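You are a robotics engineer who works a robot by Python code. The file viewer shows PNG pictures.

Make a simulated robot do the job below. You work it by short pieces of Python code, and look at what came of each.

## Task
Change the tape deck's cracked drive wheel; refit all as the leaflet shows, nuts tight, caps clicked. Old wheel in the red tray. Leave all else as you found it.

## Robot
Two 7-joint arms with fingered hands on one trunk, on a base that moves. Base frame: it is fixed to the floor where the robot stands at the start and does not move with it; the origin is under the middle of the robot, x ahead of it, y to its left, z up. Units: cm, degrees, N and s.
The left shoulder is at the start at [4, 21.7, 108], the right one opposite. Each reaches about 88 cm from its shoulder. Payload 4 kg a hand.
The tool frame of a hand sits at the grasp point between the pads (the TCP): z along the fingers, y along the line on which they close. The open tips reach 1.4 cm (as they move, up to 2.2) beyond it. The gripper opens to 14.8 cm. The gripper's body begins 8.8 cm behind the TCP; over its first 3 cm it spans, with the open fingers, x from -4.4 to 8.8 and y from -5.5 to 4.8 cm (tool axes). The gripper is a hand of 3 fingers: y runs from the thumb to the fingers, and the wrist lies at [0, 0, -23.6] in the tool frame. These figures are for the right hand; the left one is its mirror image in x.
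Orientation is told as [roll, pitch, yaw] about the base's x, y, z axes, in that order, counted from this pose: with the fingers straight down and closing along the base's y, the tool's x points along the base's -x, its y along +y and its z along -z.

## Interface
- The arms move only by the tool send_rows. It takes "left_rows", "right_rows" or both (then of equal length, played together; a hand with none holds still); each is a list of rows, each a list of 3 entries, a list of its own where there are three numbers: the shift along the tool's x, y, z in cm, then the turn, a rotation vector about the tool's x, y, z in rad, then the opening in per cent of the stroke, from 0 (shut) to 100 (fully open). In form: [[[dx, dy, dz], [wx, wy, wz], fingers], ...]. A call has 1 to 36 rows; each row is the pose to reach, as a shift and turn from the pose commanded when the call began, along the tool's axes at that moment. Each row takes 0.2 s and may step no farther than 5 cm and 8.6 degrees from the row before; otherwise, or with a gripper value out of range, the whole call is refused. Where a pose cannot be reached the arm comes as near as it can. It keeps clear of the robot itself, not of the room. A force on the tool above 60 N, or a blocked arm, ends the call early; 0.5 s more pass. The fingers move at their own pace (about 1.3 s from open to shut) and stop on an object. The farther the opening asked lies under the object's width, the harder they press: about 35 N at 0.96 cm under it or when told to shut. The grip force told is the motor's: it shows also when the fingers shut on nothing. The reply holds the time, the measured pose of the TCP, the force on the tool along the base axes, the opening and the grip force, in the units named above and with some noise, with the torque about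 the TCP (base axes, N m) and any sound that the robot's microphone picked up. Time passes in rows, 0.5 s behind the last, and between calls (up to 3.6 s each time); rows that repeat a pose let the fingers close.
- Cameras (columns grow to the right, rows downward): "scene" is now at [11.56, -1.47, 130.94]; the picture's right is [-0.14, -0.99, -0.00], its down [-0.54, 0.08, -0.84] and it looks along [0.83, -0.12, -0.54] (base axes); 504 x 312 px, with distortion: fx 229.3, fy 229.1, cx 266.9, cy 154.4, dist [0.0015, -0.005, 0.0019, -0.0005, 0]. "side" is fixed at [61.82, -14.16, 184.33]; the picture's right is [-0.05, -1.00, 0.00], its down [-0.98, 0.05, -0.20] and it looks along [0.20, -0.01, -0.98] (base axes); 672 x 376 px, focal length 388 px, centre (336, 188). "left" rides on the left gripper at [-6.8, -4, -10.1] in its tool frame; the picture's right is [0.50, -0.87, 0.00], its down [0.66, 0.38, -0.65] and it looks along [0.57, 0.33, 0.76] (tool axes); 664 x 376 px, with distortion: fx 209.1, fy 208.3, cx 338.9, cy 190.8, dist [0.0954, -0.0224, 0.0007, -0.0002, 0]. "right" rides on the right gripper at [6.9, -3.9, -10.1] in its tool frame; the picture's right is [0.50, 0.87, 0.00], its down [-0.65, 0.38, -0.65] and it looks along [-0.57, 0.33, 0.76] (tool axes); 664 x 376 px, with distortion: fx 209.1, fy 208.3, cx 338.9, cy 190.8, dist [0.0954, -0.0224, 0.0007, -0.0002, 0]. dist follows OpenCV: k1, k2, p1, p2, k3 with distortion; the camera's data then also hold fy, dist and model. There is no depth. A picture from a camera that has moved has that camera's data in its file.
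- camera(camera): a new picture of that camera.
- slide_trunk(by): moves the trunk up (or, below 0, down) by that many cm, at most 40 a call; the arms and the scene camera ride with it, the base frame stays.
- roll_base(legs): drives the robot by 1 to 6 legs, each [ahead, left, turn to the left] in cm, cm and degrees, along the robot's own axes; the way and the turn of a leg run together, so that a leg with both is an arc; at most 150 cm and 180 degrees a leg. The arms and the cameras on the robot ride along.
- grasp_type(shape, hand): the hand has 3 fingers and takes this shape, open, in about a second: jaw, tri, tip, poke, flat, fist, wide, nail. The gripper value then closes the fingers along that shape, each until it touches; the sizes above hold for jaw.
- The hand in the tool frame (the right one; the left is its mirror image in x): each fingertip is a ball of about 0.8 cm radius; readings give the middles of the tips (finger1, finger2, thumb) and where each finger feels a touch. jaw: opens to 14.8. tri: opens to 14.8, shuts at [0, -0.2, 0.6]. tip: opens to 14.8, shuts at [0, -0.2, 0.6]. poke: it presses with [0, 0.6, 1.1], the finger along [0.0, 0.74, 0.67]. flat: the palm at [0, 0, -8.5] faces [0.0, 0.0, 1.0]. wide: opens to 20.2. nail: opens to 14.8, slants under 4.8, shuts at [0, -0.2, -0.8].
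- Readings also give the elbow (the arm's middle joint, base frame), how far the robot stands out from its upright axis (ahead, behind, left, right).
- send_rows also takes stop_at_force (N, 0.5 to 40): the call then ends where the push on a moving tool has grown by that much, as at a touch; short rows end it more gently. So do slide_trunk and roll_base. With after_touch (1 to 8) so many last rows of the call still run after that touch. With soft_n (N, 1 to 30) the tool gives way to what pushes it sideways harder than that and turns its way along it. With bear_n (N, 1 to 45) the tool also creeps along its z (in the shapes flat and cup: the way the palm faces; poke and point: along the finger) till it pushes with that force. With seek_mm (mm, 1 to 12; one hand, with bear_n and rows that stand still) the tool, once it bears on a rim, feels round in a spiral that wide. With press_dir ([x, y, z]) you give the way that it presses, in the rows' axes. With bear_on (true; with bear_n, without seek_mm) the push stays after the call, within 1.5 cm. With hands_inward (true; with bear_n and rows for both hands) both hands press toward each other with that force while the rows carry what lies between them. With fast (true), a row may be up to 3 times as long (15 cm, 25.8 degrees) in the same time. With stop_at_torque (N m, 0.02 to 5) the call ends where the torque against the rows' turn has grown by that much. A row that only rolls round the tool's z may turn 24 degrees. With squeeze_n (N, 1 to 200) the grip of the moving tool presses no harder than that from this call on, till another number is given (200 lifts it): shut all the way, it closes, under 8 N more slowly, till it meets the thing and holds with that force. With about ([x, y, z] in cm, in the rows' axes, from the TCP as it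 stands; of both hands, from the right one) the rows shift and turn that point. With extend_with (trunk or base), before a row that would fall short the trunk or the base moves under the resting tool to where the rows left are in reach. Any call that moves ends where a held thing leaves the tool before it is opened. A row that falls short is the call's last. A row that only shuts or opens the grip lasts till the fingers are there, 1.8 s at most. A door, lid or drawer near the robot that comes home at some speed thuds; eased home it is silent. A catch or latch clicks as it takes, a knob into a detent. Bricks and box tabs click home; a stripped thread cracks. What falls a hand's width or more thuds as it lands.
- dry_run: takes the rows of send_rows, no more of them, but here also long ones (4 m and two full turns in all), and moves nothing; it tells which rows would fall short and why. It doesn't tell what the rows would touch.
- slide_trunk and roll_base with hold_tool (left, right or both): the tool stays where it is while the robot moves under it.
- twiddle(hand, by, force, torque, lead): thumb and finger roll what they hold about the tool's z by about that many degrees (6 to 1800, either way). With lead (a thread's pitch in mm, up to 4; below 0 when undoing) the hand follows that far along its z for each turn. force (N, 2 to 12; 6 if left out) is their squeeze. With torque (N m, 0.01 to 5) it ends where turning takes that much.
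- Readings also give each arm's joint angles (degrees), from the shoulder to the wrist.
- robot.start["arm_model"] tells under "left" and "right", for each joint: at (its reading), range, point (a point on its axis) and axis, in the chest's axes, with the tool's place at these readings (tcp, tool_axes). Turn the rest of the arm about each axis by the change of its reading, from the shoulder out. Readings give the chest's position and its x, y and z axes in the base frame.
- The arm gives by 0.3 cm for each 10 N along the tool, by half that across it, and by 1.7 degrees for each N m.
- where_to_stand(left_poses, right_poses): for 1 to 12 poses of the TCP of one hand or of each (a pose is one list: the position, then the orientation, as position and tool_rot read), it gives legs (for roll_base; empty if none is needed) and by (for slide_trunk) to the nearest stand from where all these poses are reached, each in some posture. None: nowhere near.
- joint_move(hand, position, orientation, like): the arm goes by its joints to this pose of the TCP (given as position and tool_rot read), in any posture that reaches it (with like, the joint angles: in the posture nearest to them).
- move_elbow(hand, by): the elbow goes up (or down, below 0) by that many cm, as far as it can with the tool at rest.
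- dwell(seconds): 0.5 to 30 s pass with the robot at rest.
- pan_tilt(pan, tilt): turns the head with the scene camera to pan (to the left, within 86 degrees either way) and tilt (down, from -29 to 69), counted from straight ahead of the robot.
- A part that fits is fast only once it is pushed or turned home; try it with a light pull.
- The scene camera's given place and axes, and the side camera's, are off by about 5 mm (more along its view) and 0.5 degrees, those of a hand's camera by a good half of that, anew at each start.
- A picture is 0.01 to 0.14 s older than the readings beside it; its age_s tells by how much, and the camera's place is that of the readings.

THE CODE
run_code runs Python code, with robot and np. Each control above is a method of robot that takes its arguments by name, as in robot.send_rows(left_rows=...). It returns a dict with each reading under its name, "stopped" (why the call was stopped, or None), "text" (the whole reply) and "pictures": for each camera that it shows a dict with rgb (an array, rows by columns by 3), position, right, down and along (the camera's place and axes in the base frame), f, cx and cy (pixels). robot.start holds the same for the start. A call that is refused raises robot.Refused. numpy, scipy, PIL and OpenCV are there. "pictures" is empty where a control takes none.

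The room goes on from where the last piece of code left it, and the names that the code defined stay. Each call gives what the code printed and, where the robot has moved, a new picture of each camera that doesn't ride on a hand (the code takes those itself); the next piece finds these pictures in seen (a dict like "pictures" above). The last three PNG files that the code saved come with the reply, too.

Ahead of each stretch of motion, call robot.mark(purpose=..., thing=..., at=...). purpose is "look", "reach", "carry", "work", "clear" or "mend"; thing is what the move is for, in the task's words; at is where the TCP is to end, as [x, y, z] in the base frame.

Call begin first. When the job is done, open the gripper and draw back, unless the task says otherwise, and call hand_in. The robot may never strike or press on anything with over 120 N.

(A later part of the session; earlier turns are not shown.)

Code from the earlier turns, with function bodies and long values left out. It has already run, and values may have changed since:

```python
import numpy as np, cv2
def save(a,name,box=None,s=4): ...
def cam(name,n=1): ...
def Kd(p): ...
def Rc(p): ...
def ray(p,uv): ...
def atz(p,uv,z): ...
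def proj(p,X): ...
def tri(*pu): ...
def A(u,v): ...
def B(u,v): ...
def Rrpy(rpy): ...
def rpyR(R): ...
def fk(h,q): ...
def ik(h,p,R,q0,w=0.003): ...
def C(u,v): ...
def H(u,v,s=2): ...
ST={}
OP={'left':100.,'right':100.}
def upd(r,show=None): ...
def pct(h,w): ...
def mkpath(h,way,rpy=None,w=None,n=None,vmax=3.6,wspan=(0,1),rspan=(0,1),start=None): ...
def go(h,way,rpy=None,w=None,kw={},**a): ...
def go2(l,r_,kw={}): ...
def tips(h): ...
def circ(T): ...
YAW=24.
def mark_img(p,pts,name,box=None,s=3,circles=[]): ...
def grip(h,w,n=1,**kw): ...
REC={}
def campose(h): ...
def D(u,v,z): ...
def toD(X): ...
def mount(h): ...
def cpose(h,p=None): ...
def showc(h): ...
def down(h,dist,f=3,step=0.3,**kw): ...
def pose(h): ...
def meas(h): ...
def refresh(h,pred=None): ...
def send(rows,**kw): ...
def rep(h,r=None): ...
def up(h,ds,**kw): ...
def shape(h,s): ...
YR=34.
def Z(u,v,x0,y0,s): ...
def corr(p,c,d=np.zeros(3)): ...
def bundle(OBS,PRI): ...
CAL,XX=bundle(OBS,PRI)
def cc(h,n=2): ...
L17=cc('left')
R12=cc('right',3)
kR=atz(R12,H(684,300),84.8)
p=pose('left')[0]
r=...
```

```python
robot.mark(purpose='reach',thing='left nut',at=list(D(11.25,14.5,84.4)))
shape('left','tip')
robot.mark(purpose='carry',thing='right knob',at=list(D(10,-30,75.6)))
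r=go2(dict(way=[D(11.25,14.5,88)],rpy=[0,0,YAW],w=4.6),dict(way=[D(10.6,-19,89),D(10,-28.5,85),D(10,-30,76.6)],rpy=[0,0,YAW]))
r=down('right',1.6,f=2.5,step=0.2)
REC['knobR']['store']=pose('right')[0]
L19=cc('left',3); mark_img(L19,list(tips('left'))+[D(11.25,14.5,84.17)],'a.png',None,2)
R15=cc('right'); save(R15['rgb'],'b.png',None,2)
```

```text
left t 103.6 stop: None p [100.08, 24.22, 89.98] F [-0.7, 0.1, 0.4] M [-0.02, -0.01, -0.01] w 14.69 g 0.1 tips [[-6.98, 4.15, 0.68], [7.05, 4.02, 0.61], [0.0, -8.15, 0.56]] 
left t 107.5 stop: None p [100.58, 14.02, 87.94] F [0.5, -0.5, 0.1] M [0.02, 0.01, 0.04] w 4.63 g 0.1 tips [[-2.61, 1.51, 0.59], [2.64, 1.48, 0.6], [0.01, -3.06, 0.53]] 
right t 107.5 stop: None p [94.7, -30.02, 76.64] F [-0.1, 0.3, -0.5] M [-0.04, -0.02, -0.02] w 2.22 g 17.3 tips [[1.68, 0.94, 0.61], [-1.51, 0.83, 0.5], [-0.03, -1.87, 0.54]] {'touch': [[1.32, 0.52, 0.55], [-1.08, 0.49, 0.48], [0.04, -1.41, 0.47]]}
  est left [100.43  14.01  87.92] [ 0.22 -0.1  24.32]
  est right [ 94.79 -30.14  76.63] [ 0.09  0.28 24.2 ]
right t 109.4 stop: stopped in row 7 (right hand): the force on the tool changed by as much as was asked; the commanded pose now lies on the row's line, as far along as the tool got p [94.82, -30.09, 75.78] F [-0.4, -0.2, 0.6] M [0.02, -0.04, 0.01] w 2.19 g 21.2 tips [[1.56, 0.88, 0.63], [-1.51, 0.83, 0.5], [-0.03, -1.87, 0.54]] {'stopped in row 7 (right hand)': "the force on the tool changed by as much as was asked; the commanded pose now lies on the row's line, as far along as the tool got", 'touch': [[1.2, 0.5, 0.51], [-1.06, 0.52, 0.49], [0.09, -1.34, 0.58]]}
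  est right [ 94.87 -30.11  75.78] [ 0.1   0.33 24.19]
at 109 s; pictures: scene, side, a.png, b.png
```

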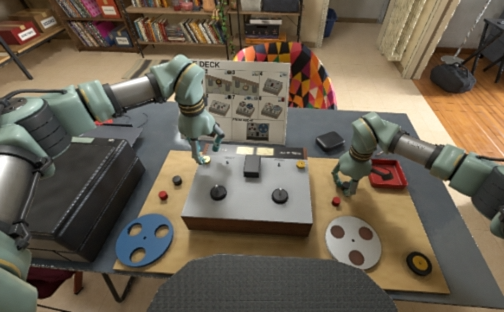

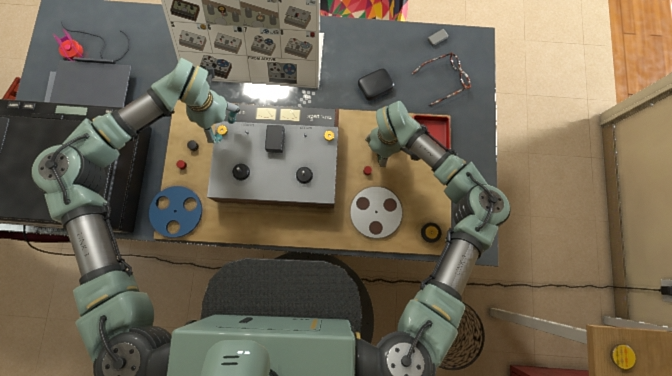

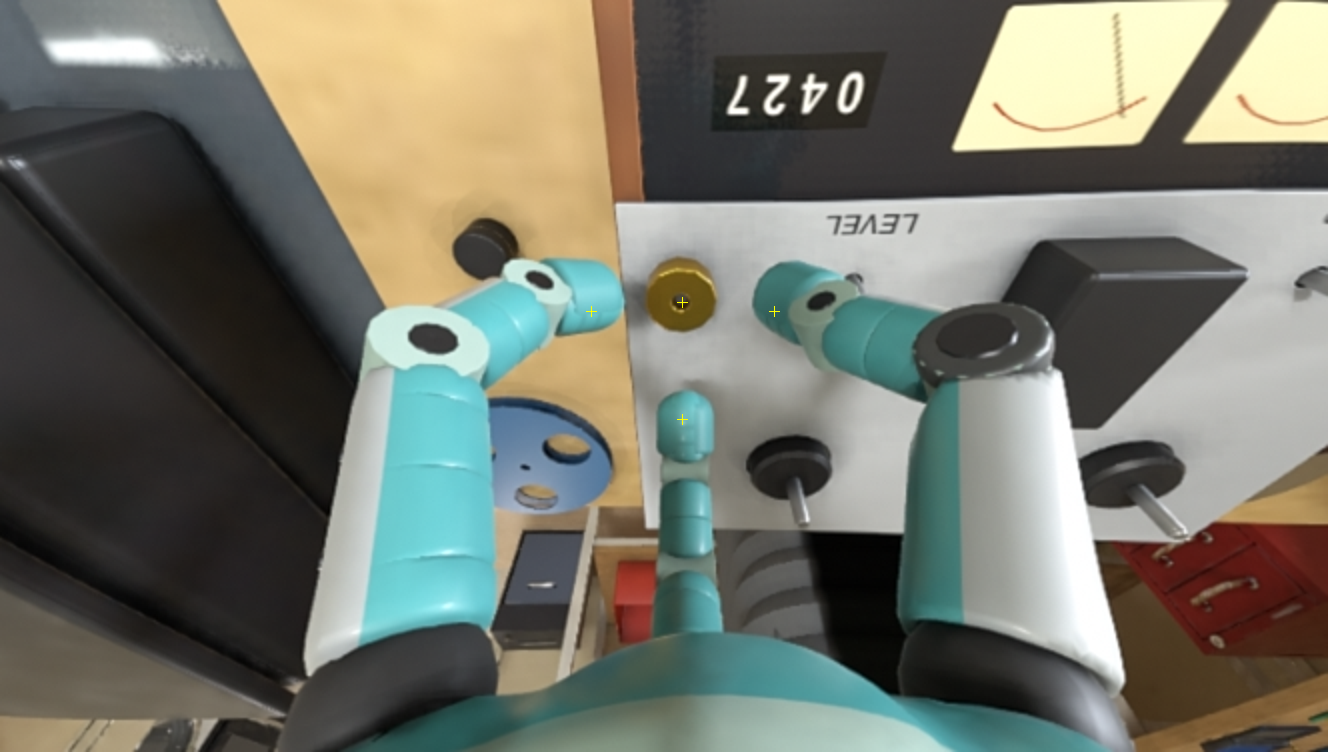

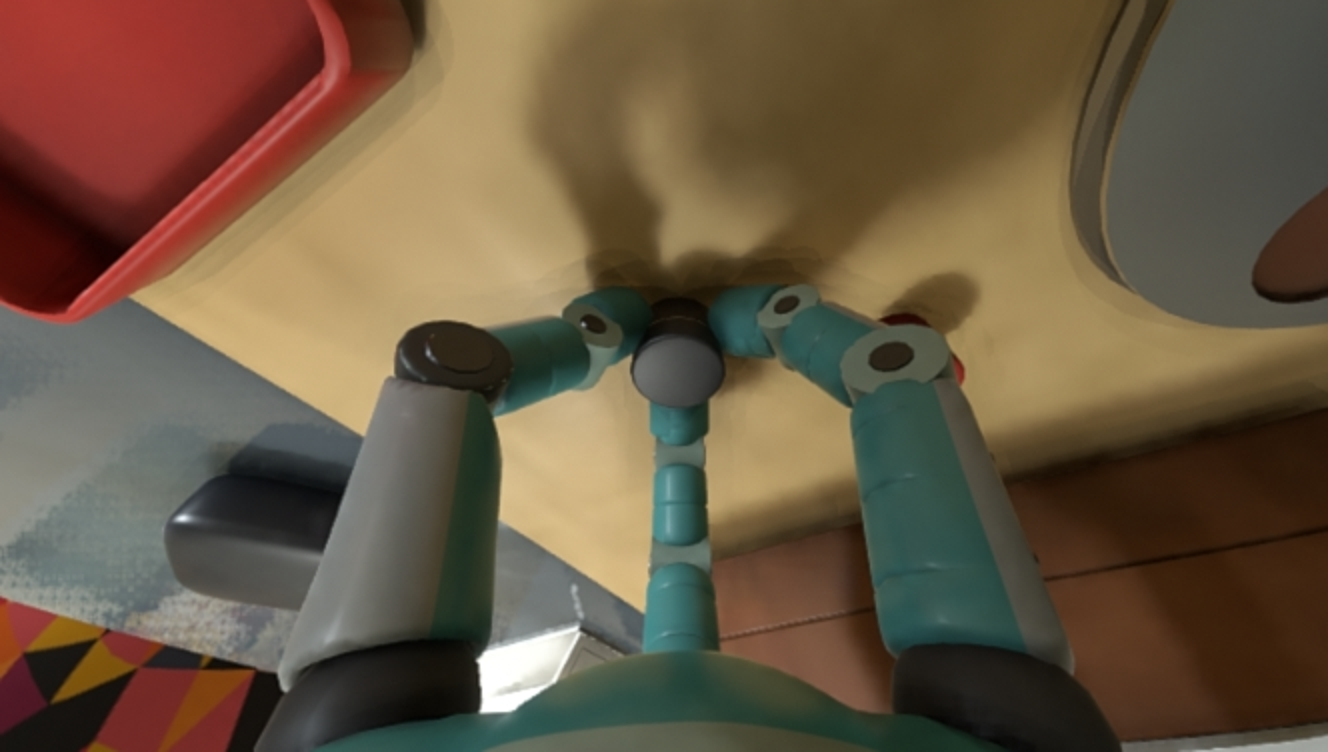

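```python
robot.mark(purpose='clear',thing='right knob',at=list(D(11,-26,90)))
r=grip('right',4.0)
R16=cc('right')
p=pose('right')[0]
r=go('right',[p+[0,0,6],D(11,-26,90)],[0,0,YAW])
nL=D(11.25,14.52,84.45)
robot.mark(purpose='reach',thing='left nut',at=list(nL))
r=go('left',[nL],[0,0,YAW],w=4.2,kw=dict(stop_at_force=3))
L20=cc('left',3); save(L20['rgb'],'a.png',(240,80,440,240),5)
def twid(h,**kw):
    r=robot.twiddle(hand=h,**kw); upd(r,h); refresh(h); OP[h]=pct(h,r[h+'_width']); return r
if r['stopped'] is None:
    REC['nutL']=dict(p=pose('left')[0])
    robot.mark(purpose='work',thing='left nut',at=list(nL+[0,0,0.5]))
    r=twid('left',by=-360,lead=-1.0,force=8); print(r['text'][:300])
    L21=cc('left',3); save(L21['rgb'],'b.png',(240,80,440,240),5)
```

```text
right t 111.0 stop: None p [94.81, -30.11, 75.75] F [0.1, -0.1, 0.5] M [-0.01, 0.0, -0.01] w 3.72 g 0.1 tips [[1.44, 0.95, 0.26], [-1.55, 0.79, 0.25], [0.02, -2.31, 0.29]] {'mean force': [0.22, 0.07, 0.31], 'touch': [[1.08, 0.5, 0.09], [-1.12, 0.56, 0.01], [0.02, -1.7, 0.13]]}
  est right [ 94.86 -30.12  75.76] [ 0.12  0.32 24.19]
right t 112.8 stop: None p [96.37, -26.26, 90.08] F [0.5, -0.1, 0.7] M [0.0, 0.0, 0.01] w 3.88 g 0.1 tips [[2.45, 1.43, 0.56], [-2.46, 1.4, 0.63], [0.0, -2.82, 0.65]] 
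  est right [ 96.35 -26.22  90.07] [ 0.03  0.14 24.18]
left t 115.1 stop: stopped in row 3 (left hand): the force on the tool changed by as much as was asked; the commanded pose now lies on the row's line, as far along as the tool got p [100.39, 14.15, 84.54] F [0.1, -0.3, -0.8] M [0.01, -0.03, 0.03] w 4.12 g 0.0 tips [[-2.48, 1.45, 0.64], [2.54, 1.39, 0.61], [0.02, -2.89, 0.64]] {'stopped in row 3 (left hand)': "the force on the tool changed by as much as was asked; the commanded pose now lies on the row's line, as far along as the tool got"}
  est left [100.35  14.15  84.51] [ 0.24 -0.02 24.32]
at 115 s; pictures: scene, side, a.png
```

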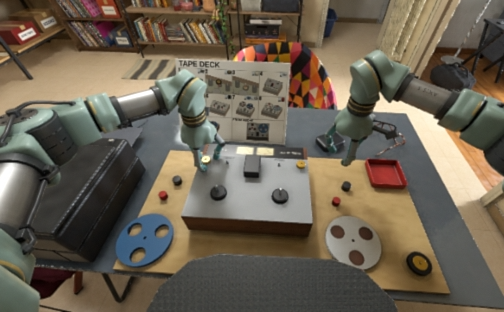

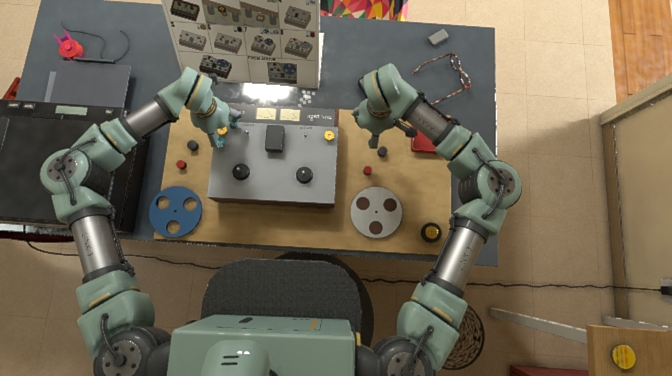

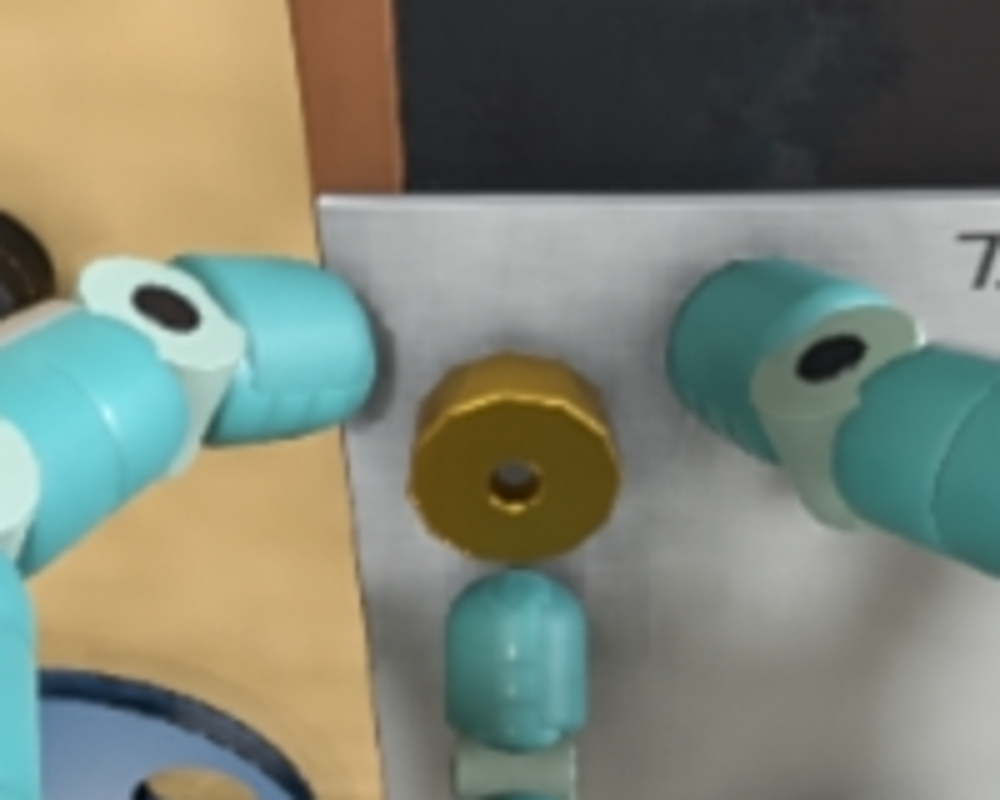

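```python
robot.mark(purpose='work',thing='left nut',at=list(nL+[0,0,0.5]))
p,R=pose('left')
r=send({'left':[[list(R.T@np.array([0,-0.1,0.12])),[0,0,0],0]]*2},squeeze_n=8)
T=tips('left'); print(T,circ(T))
REC['nutL']=dict(p=pose('left')[0],c=circ(T)[0])
L20=cc('left',3); save(L20['rgb'],'a.png',(240,80,440,240),5)
r=twid('left',by=-360,lead=-1.0,force=8); print(r['text'][:300])
L21=cc('left',3); save(L21['rgb'],'b.png',(240,80,440,240),5)
```

```text
left t 116.1 stop: None p [100.42, 14.02, 84.81] F [-1.2, -0.6, 1.1] M [-0.03, -0.02, -0.05] w 1.69 g 4.8 tips [[-1.84, 1.08, 0.7], [1.76, 1.05, 0.74], [-0.01, -1.75, 0.68]] {'touch': [[-1.28, 0.67, 0.62], [1.23, 0.7, 0.57], [-0.07, -1.13, 0.7]]}
  est left [100.3   14.04  84.74] [ 0.25 -0.09 24.36]
[[101.53  15.78  84.05]
 [ 98.27  14.27  84.  ]
 [101.03  12.45  84.05]] (array([100.25,  14.27]), np.float64(1.9831583975958427))
left t 140.4 stop: None p [100.28, 14.08, 84.88] F [-0.1, -1.0, 0.0] M [-0.02, 0.0, 0.0] w 3.04 g 0.0 tips [[-1.95, 1.23, 0.59], [2.01, 1.2, 0.66], [0.04, -2.33, 0.52]] {'fingers rolled': -360.0, 'strokes': 3, 'mean force': [0.32, -0.05, -0.11]}
  est left [100.29  14.15  84.79] [  -0.04   -0.34 -155.93]
time_s: 140.4
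left_position: [100.28, 14.08, 84.88]
left_tool_rot: [0.0, -0.3, -155.9]
left_wrist_force: [-0.1, -1.0, 0.0]
left_mean force: [0.32, -0.05, -0.11]
left_moment: [-0.02, 0.0, 0.0]
left_width: 3.04
left_gripper_force: 0.0
left_shape: tip
left_fingertips: [[-1.95, 1.23, 0.59], [2.01, 1.2,
at 140 s; pictures: scene, side, a.png, b.png
```

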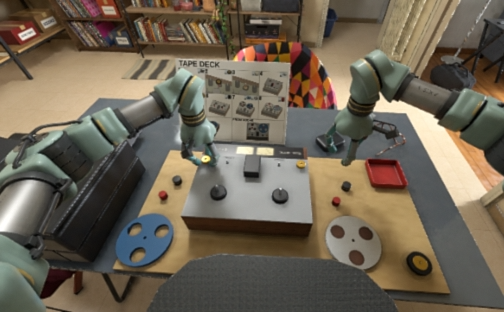

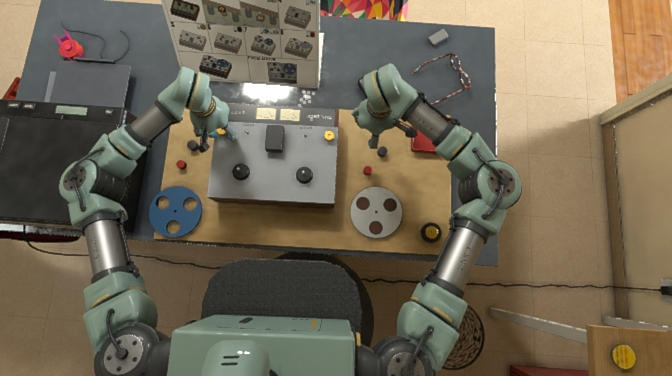

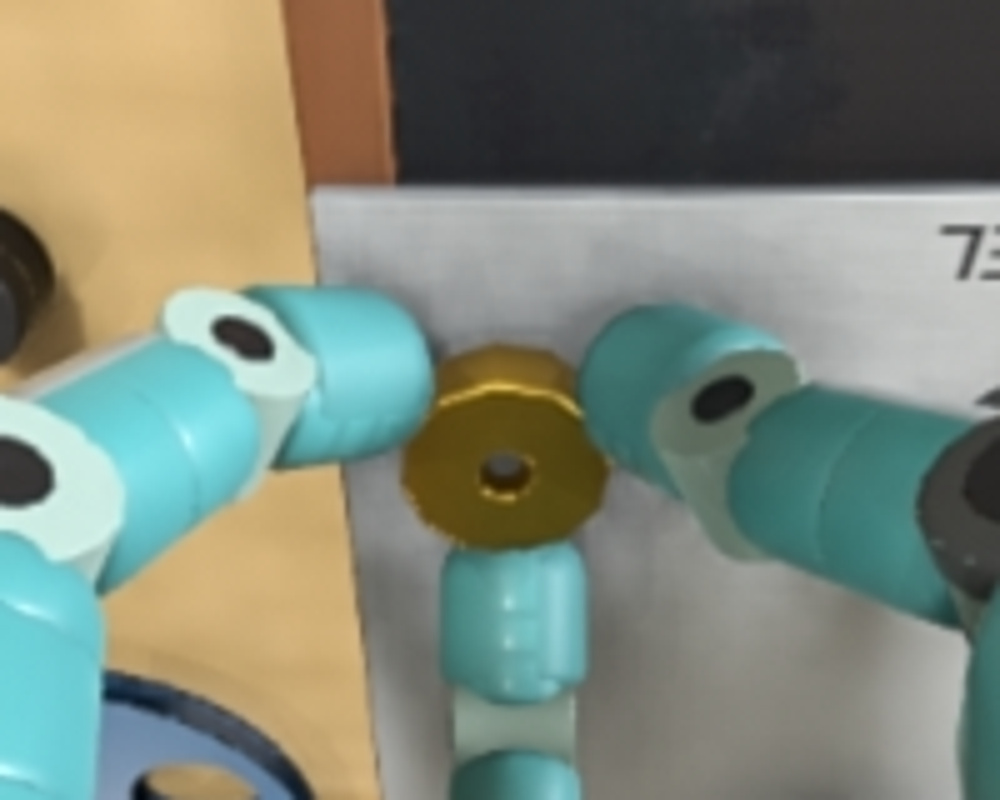

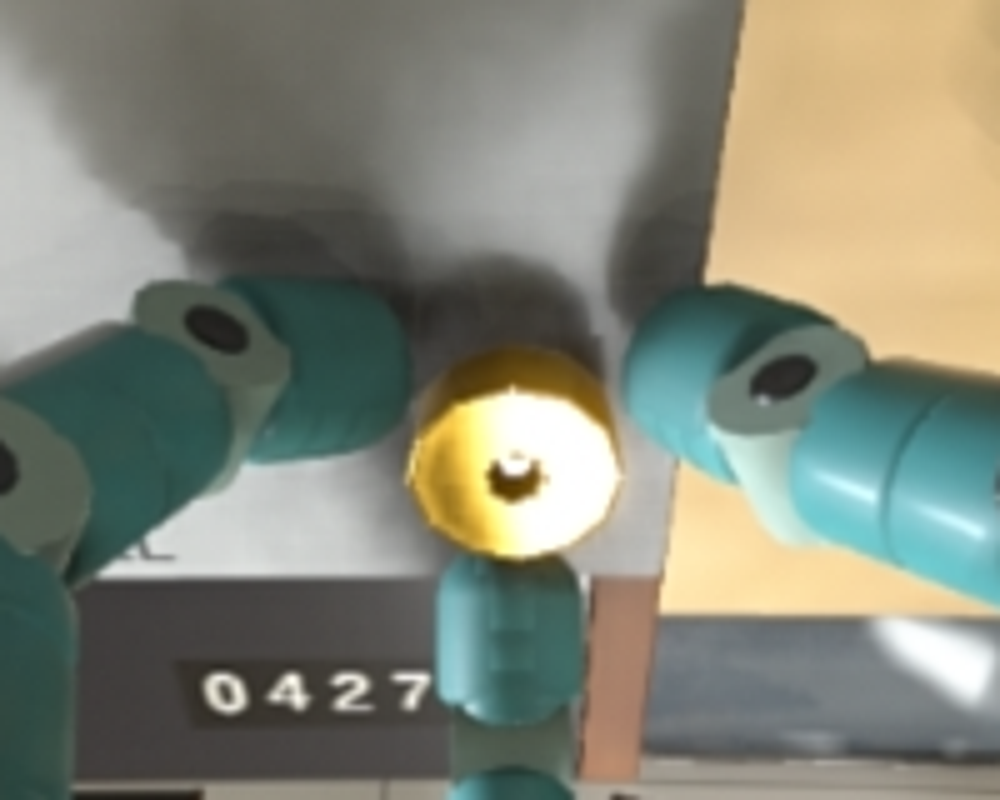

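```python
L21=cc('left',8); save(L21['rgb'][::-1,::-1].copy(),'a.png',None,2)
print(ST['left_joint angles'],{k:v for k,v in ST.items() if 'allow' in k})
c0=REC['nutL']['c']
def height_on_axis(p,uv,c):
    o,v=ray(p,uv); t=((np.array(c)-o[:2])@v[:2])/(v[:2]@v[:2]); X=o+t*v; return X
for p,uv in [(L20,Z(506,470,240,80,5)),(L21,Z(514,476,240,80,5))]:
    print(height_on_axis(p,uv,[100.28,14.15]), proj(p,[100.28,14.15,84.4]),uv)
```

```text
[71.2, 34.0, -71.4, 83.7, -146.1, 117.9, 125.5] {"left joints allow a turn about the tool's z of": [130.0, -240.0], "right joints allow a turn about the tool's z of": [110.0, -260.0]}
[100.27  14.04  84.29] [339.11 174.69] (340.8, 173.6)
[100.29  14.3   84.1 ] [340.08 177.74] (342.4, 174.8)
at 140 s; pictures: a.png
```

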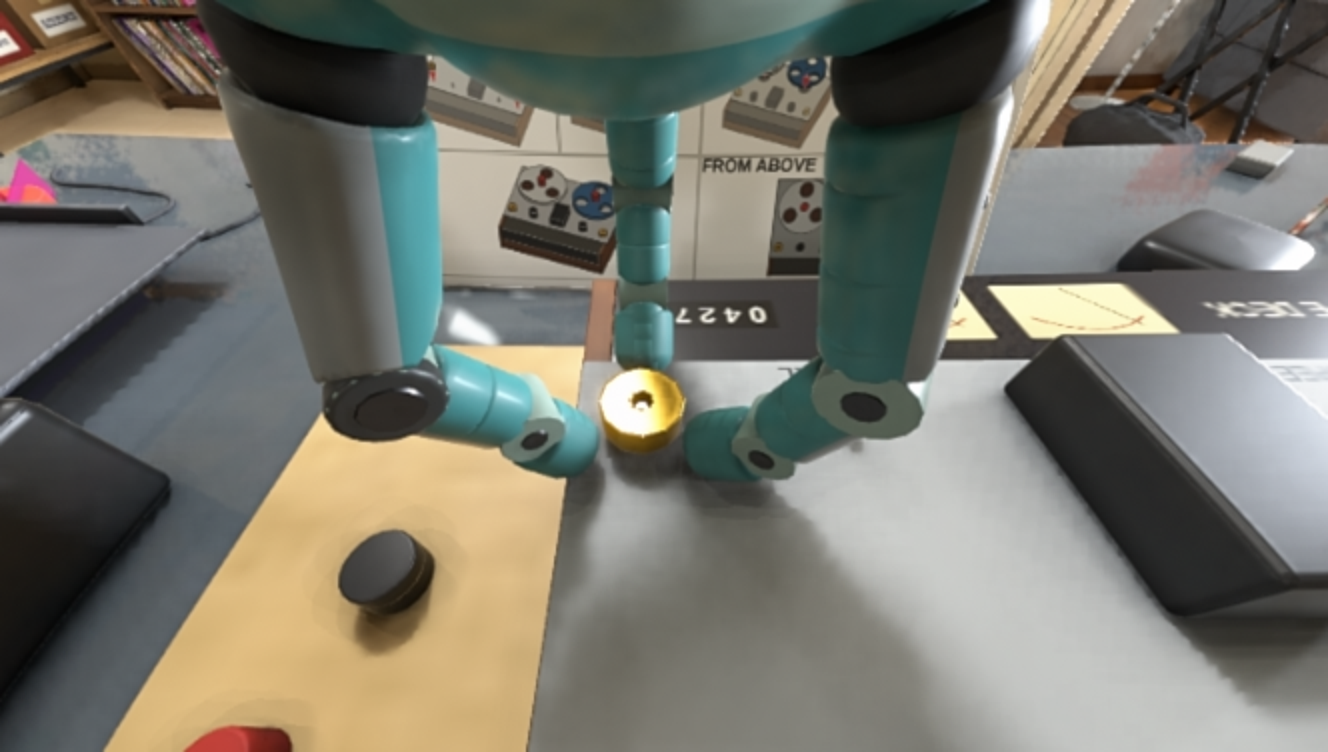

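```python
r=twid('left',by=-1080,lead=-1.0,force=8); print(r['text'])
L22=cc('left',3); save(L22['rgb'],'b.png',(240,80,440,240),5)
```

```text
left t 211.6 stop: it has come off its thread and is still held p [100.38, 14.35, 85.43] F [0.2, 0.8, -0.3] M [0.0, 0.01, -0.01] w 2.35 g 5.3 tips [[-1.61, 1.02, 0.43], [1.61, 0.8, 0.59], [-0.05, -1.77, 0.56]] {'fingers rolled': -940.0, 'strokes': 6, 'touch': [[-1.0, 0.66, 0.51], [1.11, 0.8, 0.55], [-0.13, -1.29, 0.5]]}
  est left [100.34  14.31  85.37] [  -1.17   -0.87 -115.82]
time_s: 211.6
left_position: [100.38, 14.35, 85.43]
left_tool_rot: [-1.1, -0.8, -115.8]
left_wrist_force: [0.2, 0.8, -0.3]
left_moment: [0.0, 0.01, -0.01]
left_width: 2.35
left_gripper_force: 5.3
left_shape: tip
left_fingertips: [[-1.61, 1.02, 0.43], [1.61, 0.8, 0.59], [-0.05, -1.77, 0.56]]
left_touch: [[-1.0, 0.66, 0.51], [1.11, 0.8, 0.55], [-0.13, -1.29, 0.5]]
left_joint angles: [74.6, 34.5, -76.0, 82.8, -140.4, 115.0, 167.3]
left_elbow: [80.67, 34.24, 108.44]
right_position: [96.37, -26.26, 90.07]
right_tool_rot: [0.1, 0.1, 24.2]
right_wrist_force: [-0.4, 0.1, 1.0]
right_moment: [0.01, 0.0, -0.04]
right_width: 3.88
right_gripper_force: 0.1
right_shape: jaw
right_fingertips: [[2.45, 1.43, 0.56], [-2.46, 1.4, 0.63], [0.0, -2.82, 0.65]]
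right_joint angles: [82.7, 33.3, -81.7, 86.8, -134.6, 114.9, 75.7]
right_elbow: [75.19, -44.78, 112.22]
trunk travel left (down, up): [-33.2, 17.4]
robot x, y, heading: [42.58, -2.63, -4.9]
stands out: [62.1, 27.6, 47.5, 46.4]
chest position: [43.27, -2.55, 116.07]
chest axes: [[0.9963, -0.0855, -0.0052], [0.0855, 0.9963, -0.0001], [0.0052, -0.0003, 1.0]]
head pan, tilt: [2.9, 47.1]
fingers rolled: -940.0
strokes: 6
stopped: it has come off its thread and is still held
at 212 s; pictures: scene, side, b.png
```

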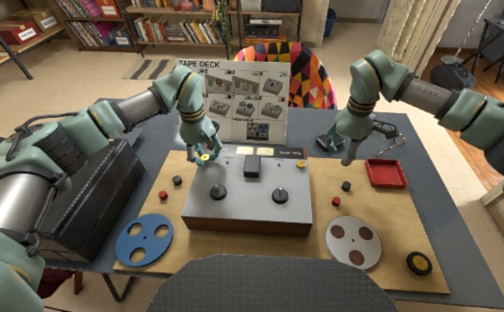

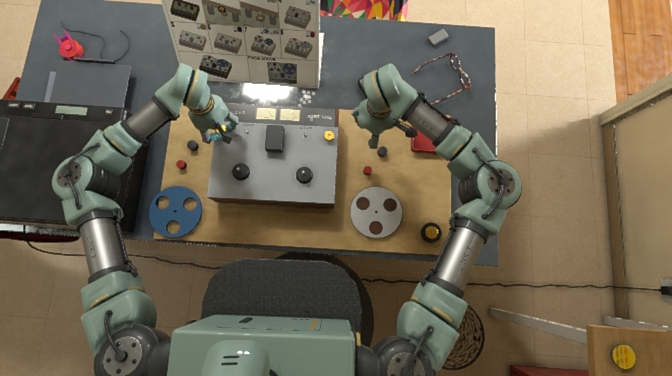

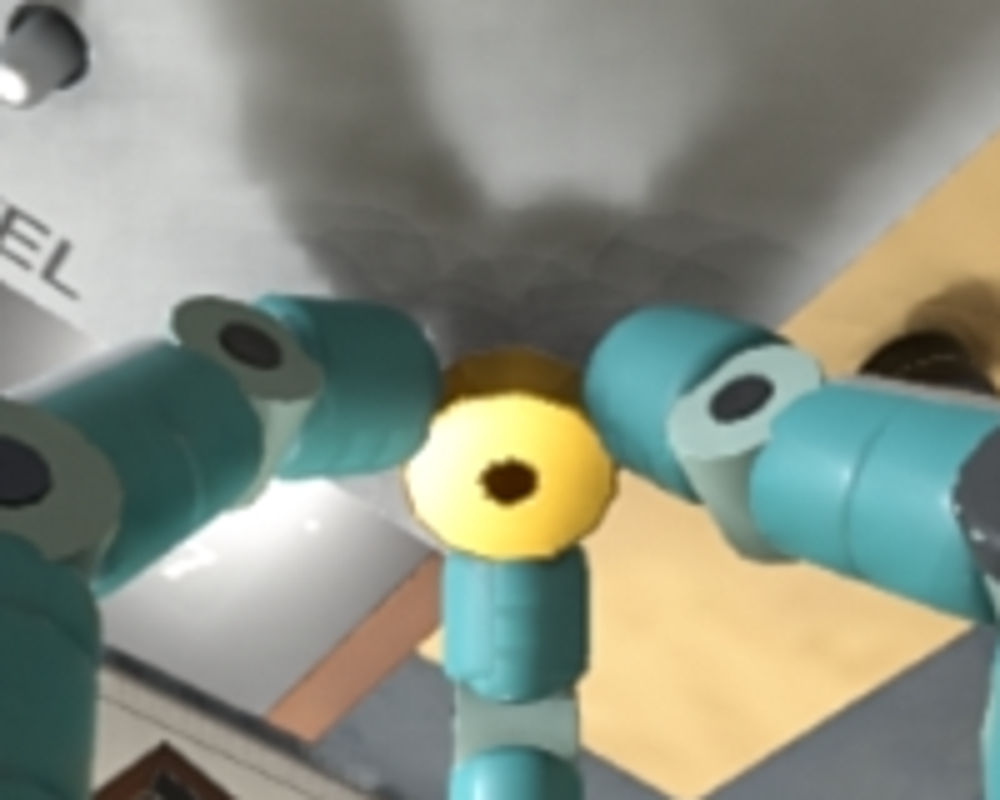

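```python
REC['nutL']['off']=pose('left')[0]
robot.mark(purpose='carry',thing='left nut',at=list(D(14,30,75.8)))
r=up('left',(0.3,0.8,1.5,2.3,3.0),stop_at_force=6,squeeze_n=10)
L23=cc('left',3); save(L23['rgb'],'a.png',(200,20,480,260),4)
if r['stopped'] is None and ST.get('left_touch'):
    robot.mark(purpose='reach',thing='right nut',at=list(D(11.25,-14.5,84.7)))
    shape('right','tip')
    robot.mark(purpose='carry',thing='left nut',at=list(D(14,30,75.8)))
    r=go2(dict(way=[D(12.5,22,88.5),D(14,29.2,85),D(14,30,76.7)],rpy=[0,0,-116]),dict(way=[D(11.25,-14.5,87.5)],rpy=[0,0,YAW],w=4.2))
    r=down('left',1.6,f=2.5,step=0.2)
    REC['nutL']['store']=pose('left')[0]
    L24=cc('left'); save(L24['rgb'],'b.png',None,2)
    R17=cc('right',3); mark_img(R17,[D(11.25,-14.5,84.25)],'c.png',(200,20,480,260),4)
```

```text
left t 213.4 stop: None p [100.4, 14.16, 88.39] F [-0.3, -0.1, 0.7] M [-0.01, -0.04, 0.03] w 2.3 g 0.0 tips [[-1.72, 1.01, 0.55], [1.77, 0.88, 0.62], [0.03, -1.88, 0.53]] {'touch': [[-1.22, 0.71, 0.52], [0.96, 0.75, 0.59], [-0.1, -1.3, 0.6]]}
  est left [100.35  14.25  88.39] [  -1.09   -0.8  -115.81]
right t 214.4 stop: None p [96.37, -26.26, 90.07] F [0.1, -0.2, 0.4] M [-0.01, -0.01, -0.02] w 13.92 g 0.0 tips [[7.0, 3.92, 0.7], [-6.89, 4.03, 0.69], [0.02, -8.17, 0.64]] 
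left t 217.5 stop: None p [104.6, 29.32, 76.64] F [0.2, -1.2, -0.5] M [-0.02, -0.03, -0.01] w 2.34 g 0.0 tips [[-1.7, 0.96, 0.57], [1.57, 0.85, 0.65], [-0.01, -1.98, 0.5]] {'touch': [[-1.18, 0.75, 0.67], [1.0, 0.71, 0.53], [-0.05, -1.4, 0.52]]}
right t 217.5 stop: None p [97.68, -14.63, 87.36] F [1.4, 0.1, -0.2] M [-0.03, 0.0, 0.0] w 4.11 g 0.1 tips [[2.52, 1.36, 0.56], [-2.63, 1.44, 0.56], [-0.06, -2.95, 0.64]] 
  est left [104.57  29.28  76.68] [  -0.08    0.13 -115.84]
  est right [ 97.61 -14.74  87.42] [-0.04  0.15 24.19]
left t 219.6 stop: stopped in row 8 (left hand): the force on the tool changed by as much as was asked; the commanded pose now lies on the row's line, as far along as the tool got p [104.67, 29.15, 75.71] F [-0.9, 0.0, 0.3] M [0.01, -0.05, 0.01] w 2.43 g 0.1 tips [[-1.74, 0.92, 0.48], [1.6, 0.74, 0.61], [-0.01, -1.98, 0.5]] {'stopped in row 8 (left hand)': "the force on the tool changed by as much as was asked; the commanded pose now lies on the row's line, as far along as the tool got", 'touch': [[-1.18, 0.55, 0.48], [1.08, 0.81, 0.73], [-0.06, -1.28, 0.51]]}
  est left [104.57  29.15  75.74] [  -0.11    0.15 -115.79]
at 220 s; pictures: scene, side, a.png, b.png, c.png
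```

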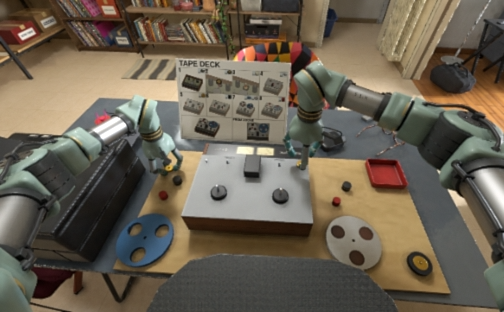

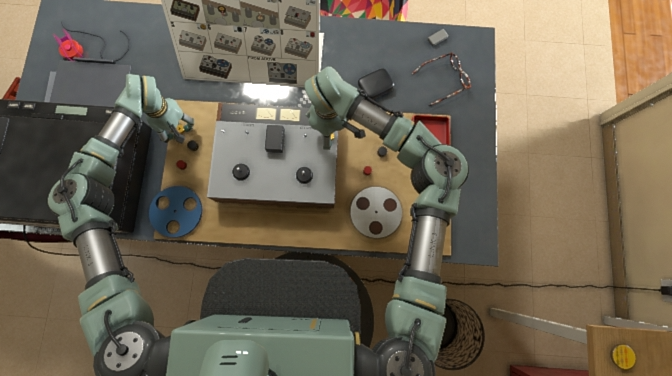

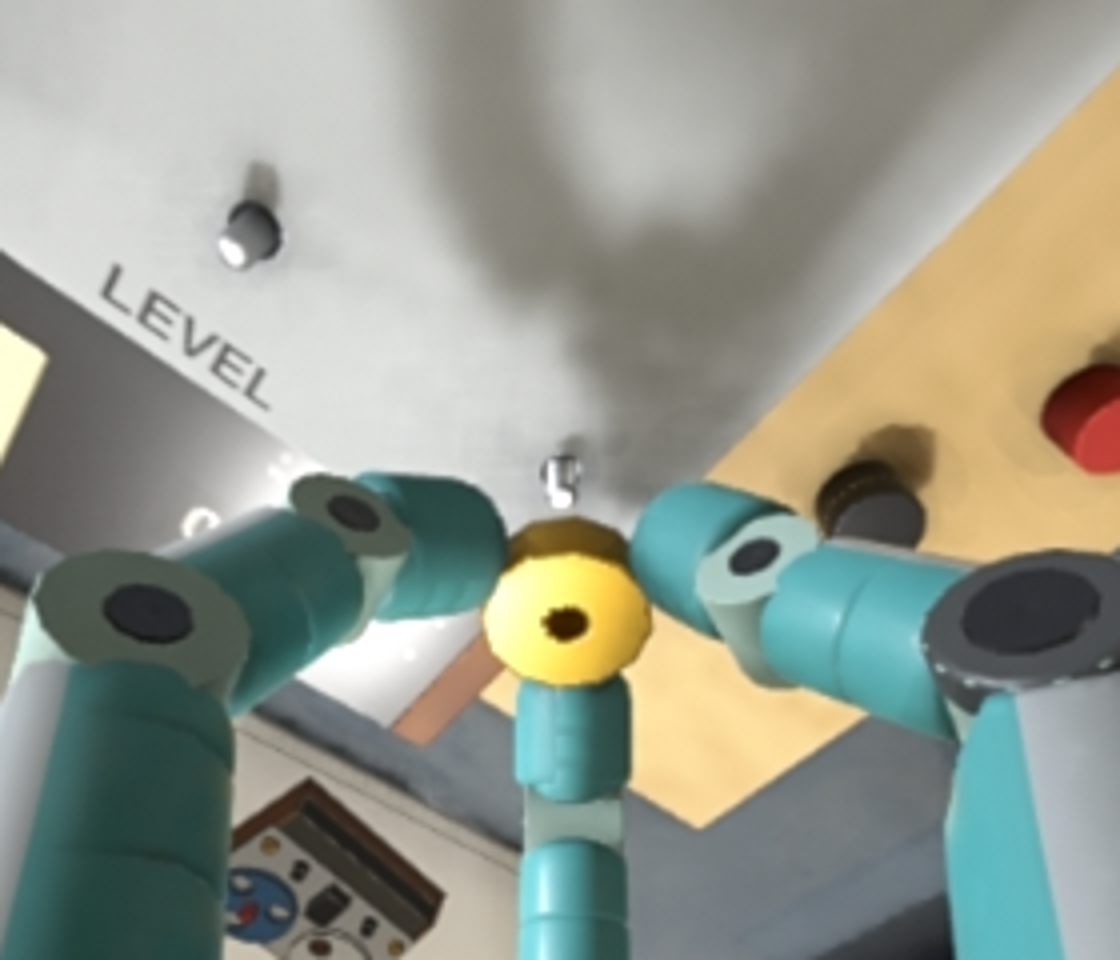

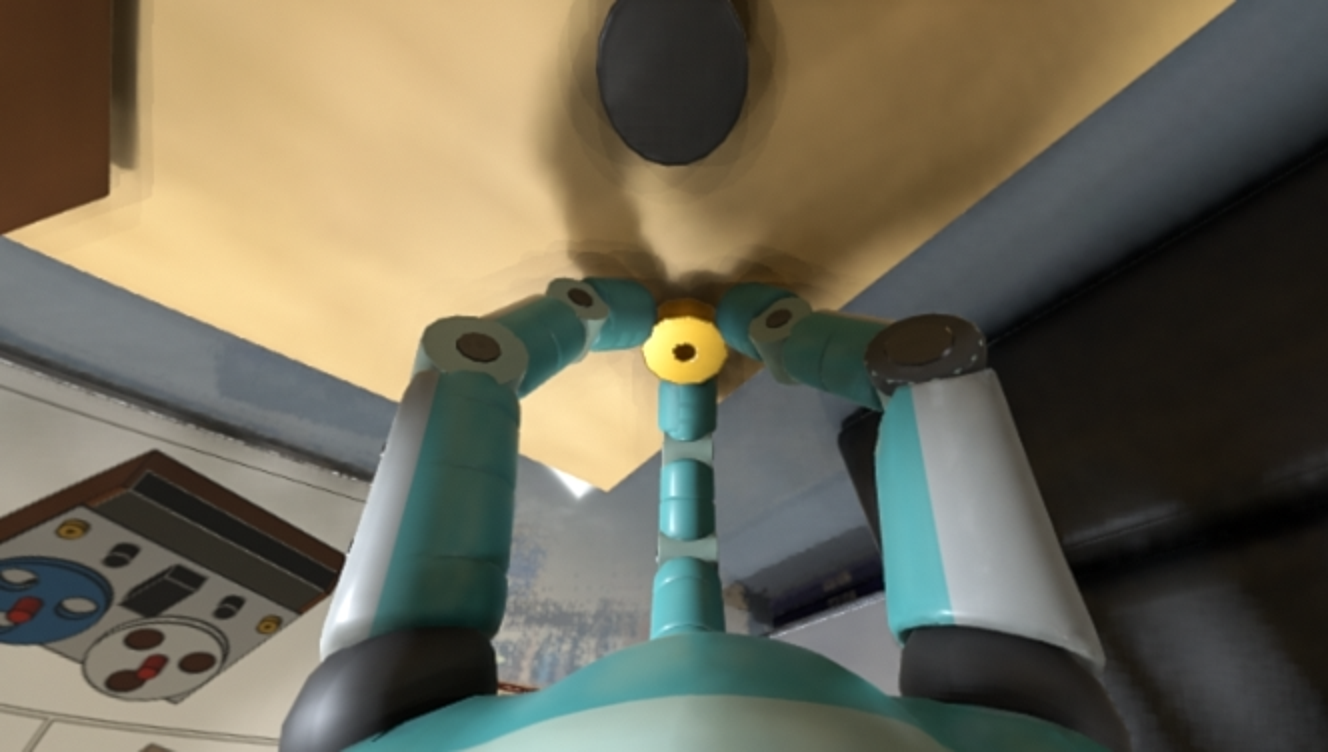

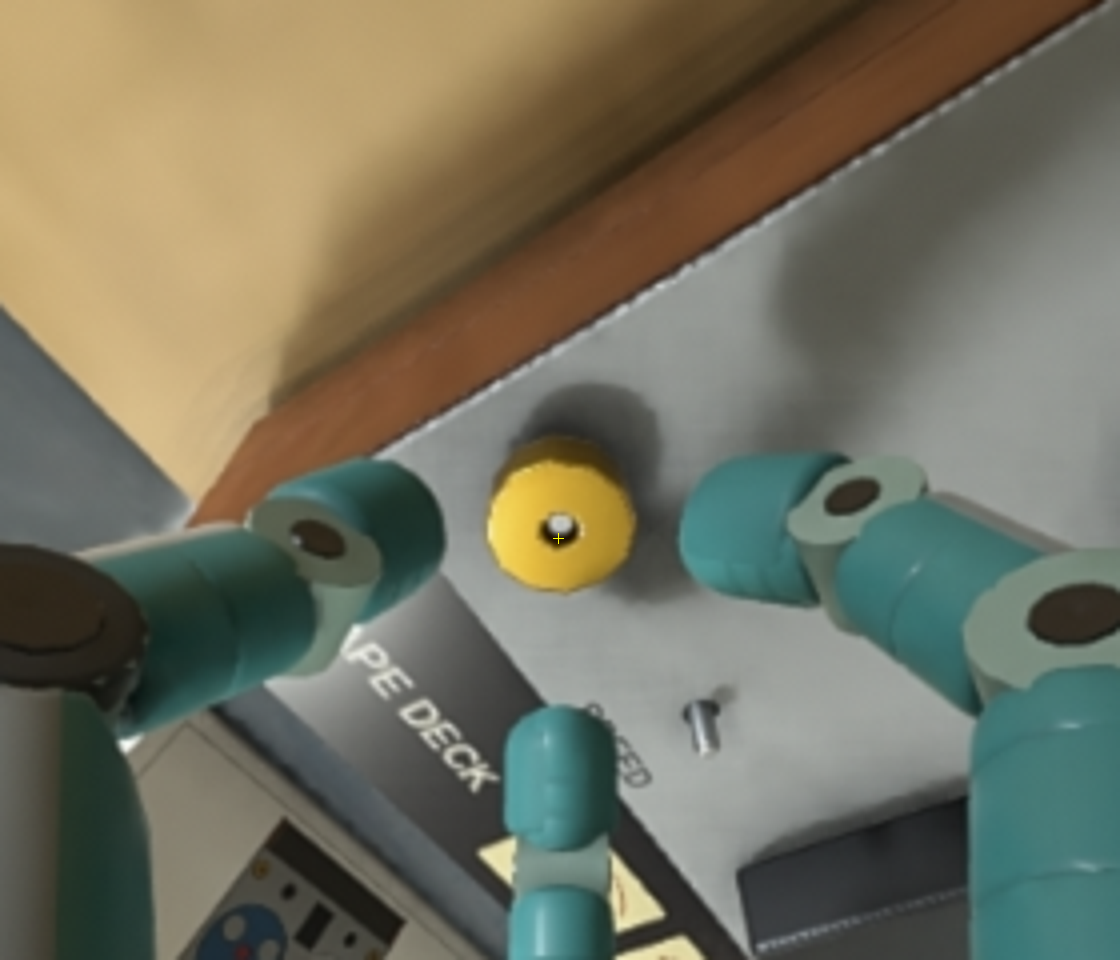

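```python
nR=atz(R17,Z(561,530,200,20,4),84.25); print(nR,toD(nR))
robot.mark(purpose='clear',thing='left nut',at=list(D(10,26,96)))
r=grip('left',4.2)
L25=cc('left')
p=pose('left')[0]
r=go('left',[p+[0,0,6],p+[-1,-1,13],D(10,25,97)],[0,0,180],w=8,rspan=(0.25,1),wspan=(0.4,1))
L26=cc('left',8); save(L26['rgb'][::-1,::-1].copy(),'a.png',None,2)
nR=np.array([97.53,-14.88,84.68])
robot.mark(purpose='reach',thing='right nut',at=list(nR))
r=go('right',[nR],[0,0,YAW],kw=dict(stop_at_force=3))
r=grip('right',0,squeeze_n=8)
T=tips('right'); print(T,circ(T))
REC['nutR']=dict(p=pose('right')[0],c=circ(T)[0])
R18=cc('right',3); save(R18['rgb'],'b.png',(240,80,440,240),5)
```

```text
[ 97.45 -14.95  84.25] [ 11.13 -14.61]
left t 220.6 stop: None p [104.66, 29.15, 75.7] F [-0.7, 0.0, 0.5] M [0.0, 0.03, 0.02] w 4.36 g 0.0 tips [[-2.54, 1.56, 0.53], [2.45, 1.53, 0.47], [-0.07, -2.89, 0.6]] {'mean force': [0.06, 0.17, 0.29], 'touch': [[-2.46, 1.18, 1.56], None, None]}
  est left [104.57  29.15  75.74] [  -0.11    0.14 -115.79]
left t 224.1 stop: None p [100.0, 24.6, 97.13] F [-0.4, 0.4, -0.1] M [0.03, -0.02, -0.02] w 7.9 g 0.1 tips [[-4.08, 2.48, 0.65], [4.06, 2.32, 0.63], [0.06, -4.79, 0.62]] 
  est left [99.97 24.62 97.08] [  0.19   0.21 179.87]
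right t 225.7 stop: None p [97.54, -14.82, 84.75] F [-0.4, 1.0, 0.4] M [0.01, -0.04, 0.01] w 4.14 g 0.1 tips [[2.52, 1.36, 0.56], [-2.63, 1.44, 0.56], [-0.06, -2.95, 0.64]] 
  est right [ 97.58 -14.89  84.72] [-0.07  0.14 24.16]
right t 226.9 stop: None p [97.52, -14.79, 84.71] F [-0.1, 0.8, -0.4] M [0.0, 0.03, 0.0] w 2.18 g 5.3 tips [[1.66, 0.88, 0.62], [-1.59, 0.88, 0.63], [0.01, -1.86, 0.62]] {'mean force': [-0.09, 0.24, 0.06], 'touch': [[1.19, 0.5, 0.59], [-1.12, 0.47, 0.6], [0.02, -1.39, 0.64]]}
  est right [ 97.59 -14.88  84.72] [-0.06  0.2  24.17]
[[ 95.72 -14.76  84.1 ]
 [ 98.68 -13.43  84.08]
 [ 98.34 -16.58  84.1 ]] (array([ 97.56, -14.9 ]), np.float64(1.8519019308009945))
at 227 s; pictures: scene, side, a.png, b.png
```

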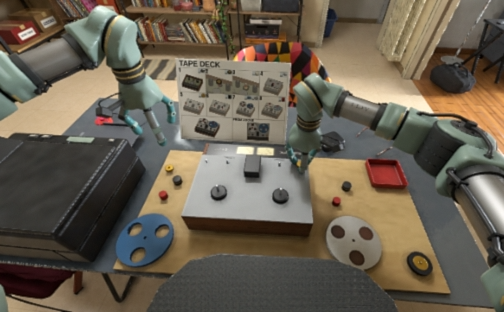

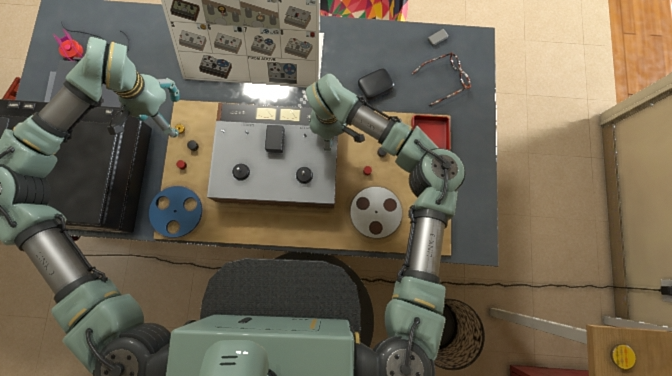

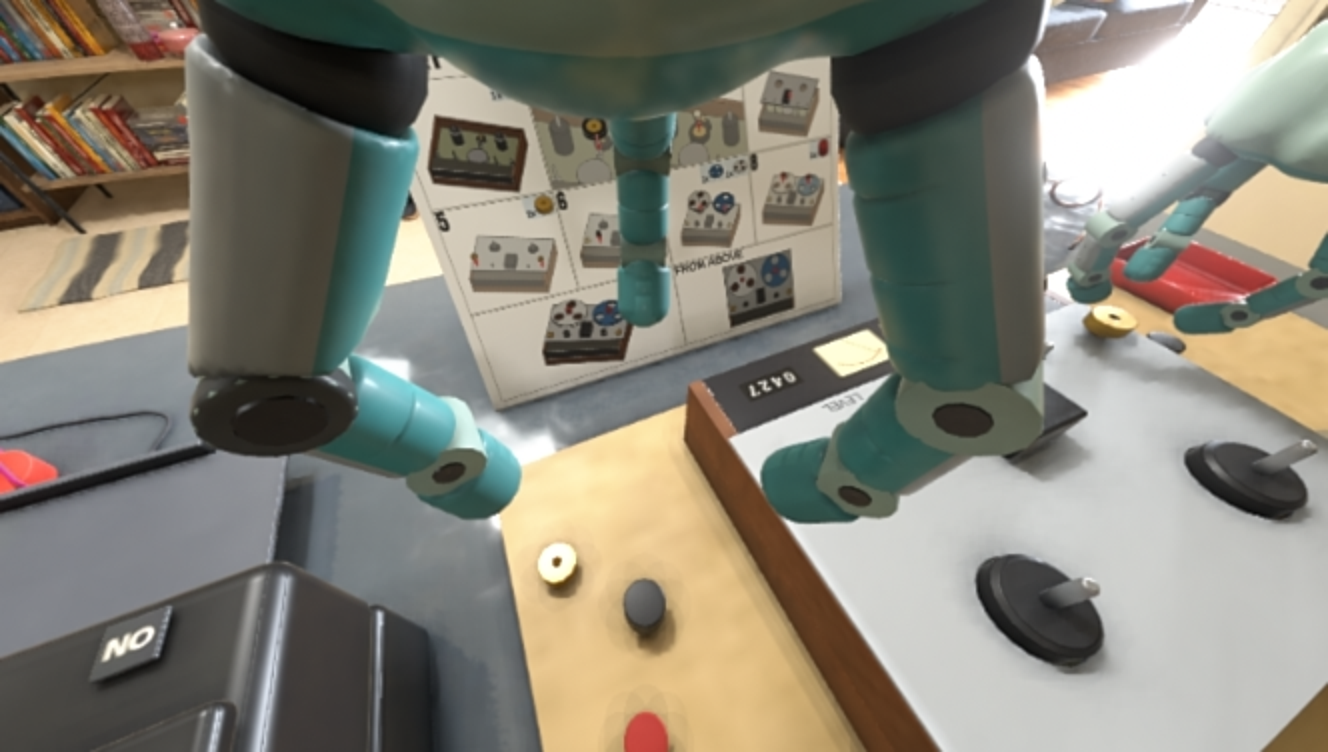

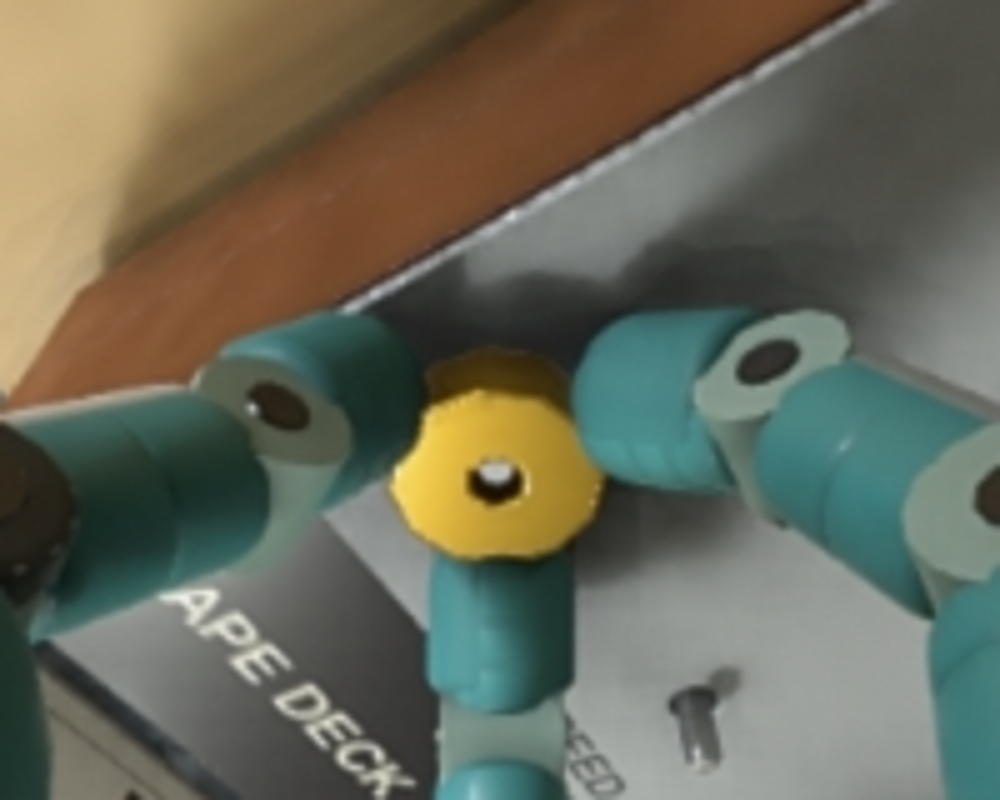

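```python
robot.mark(purpose='work',thing='right nut',at=[97.56,-14.9,85.4])
r=twid('right',by=-1620,lead=-1.0,force=8); print(ST['right_joint angles'],ST['right_tool_rot'])
if r['stopped'] and 'held' in r['stopped']: OP['right']=0.
R19=cc('right',3); save(R19['rgb'],'b.png',None,2)
```

```text
right t 290.1 stop: None p [97.61, -14.86, 84.97] F [-0.8, -0.7, 0.3] M [0.01, -0.01, 0.01] w 2.87 g 0.2 tips [[1.97, 1.14, 0.64], [-2.05, 1.12, 0.63], [0.03, -2.33, 0.62]] {'fingers rolled': -970.0, 'strokes': 6, 'mean force': [-0.27, 0.0, 0.27]}
  est right [ 97.6  -14.84  84.96] [ -0.47   0.35 -86.4 ]
[97.2, 14.8, -117.4, 78.5, -99.0, 78.5, -151.5] [-0.4, 0.3, -86.4]
at 290 s; pictures: scene, side, b.png
```

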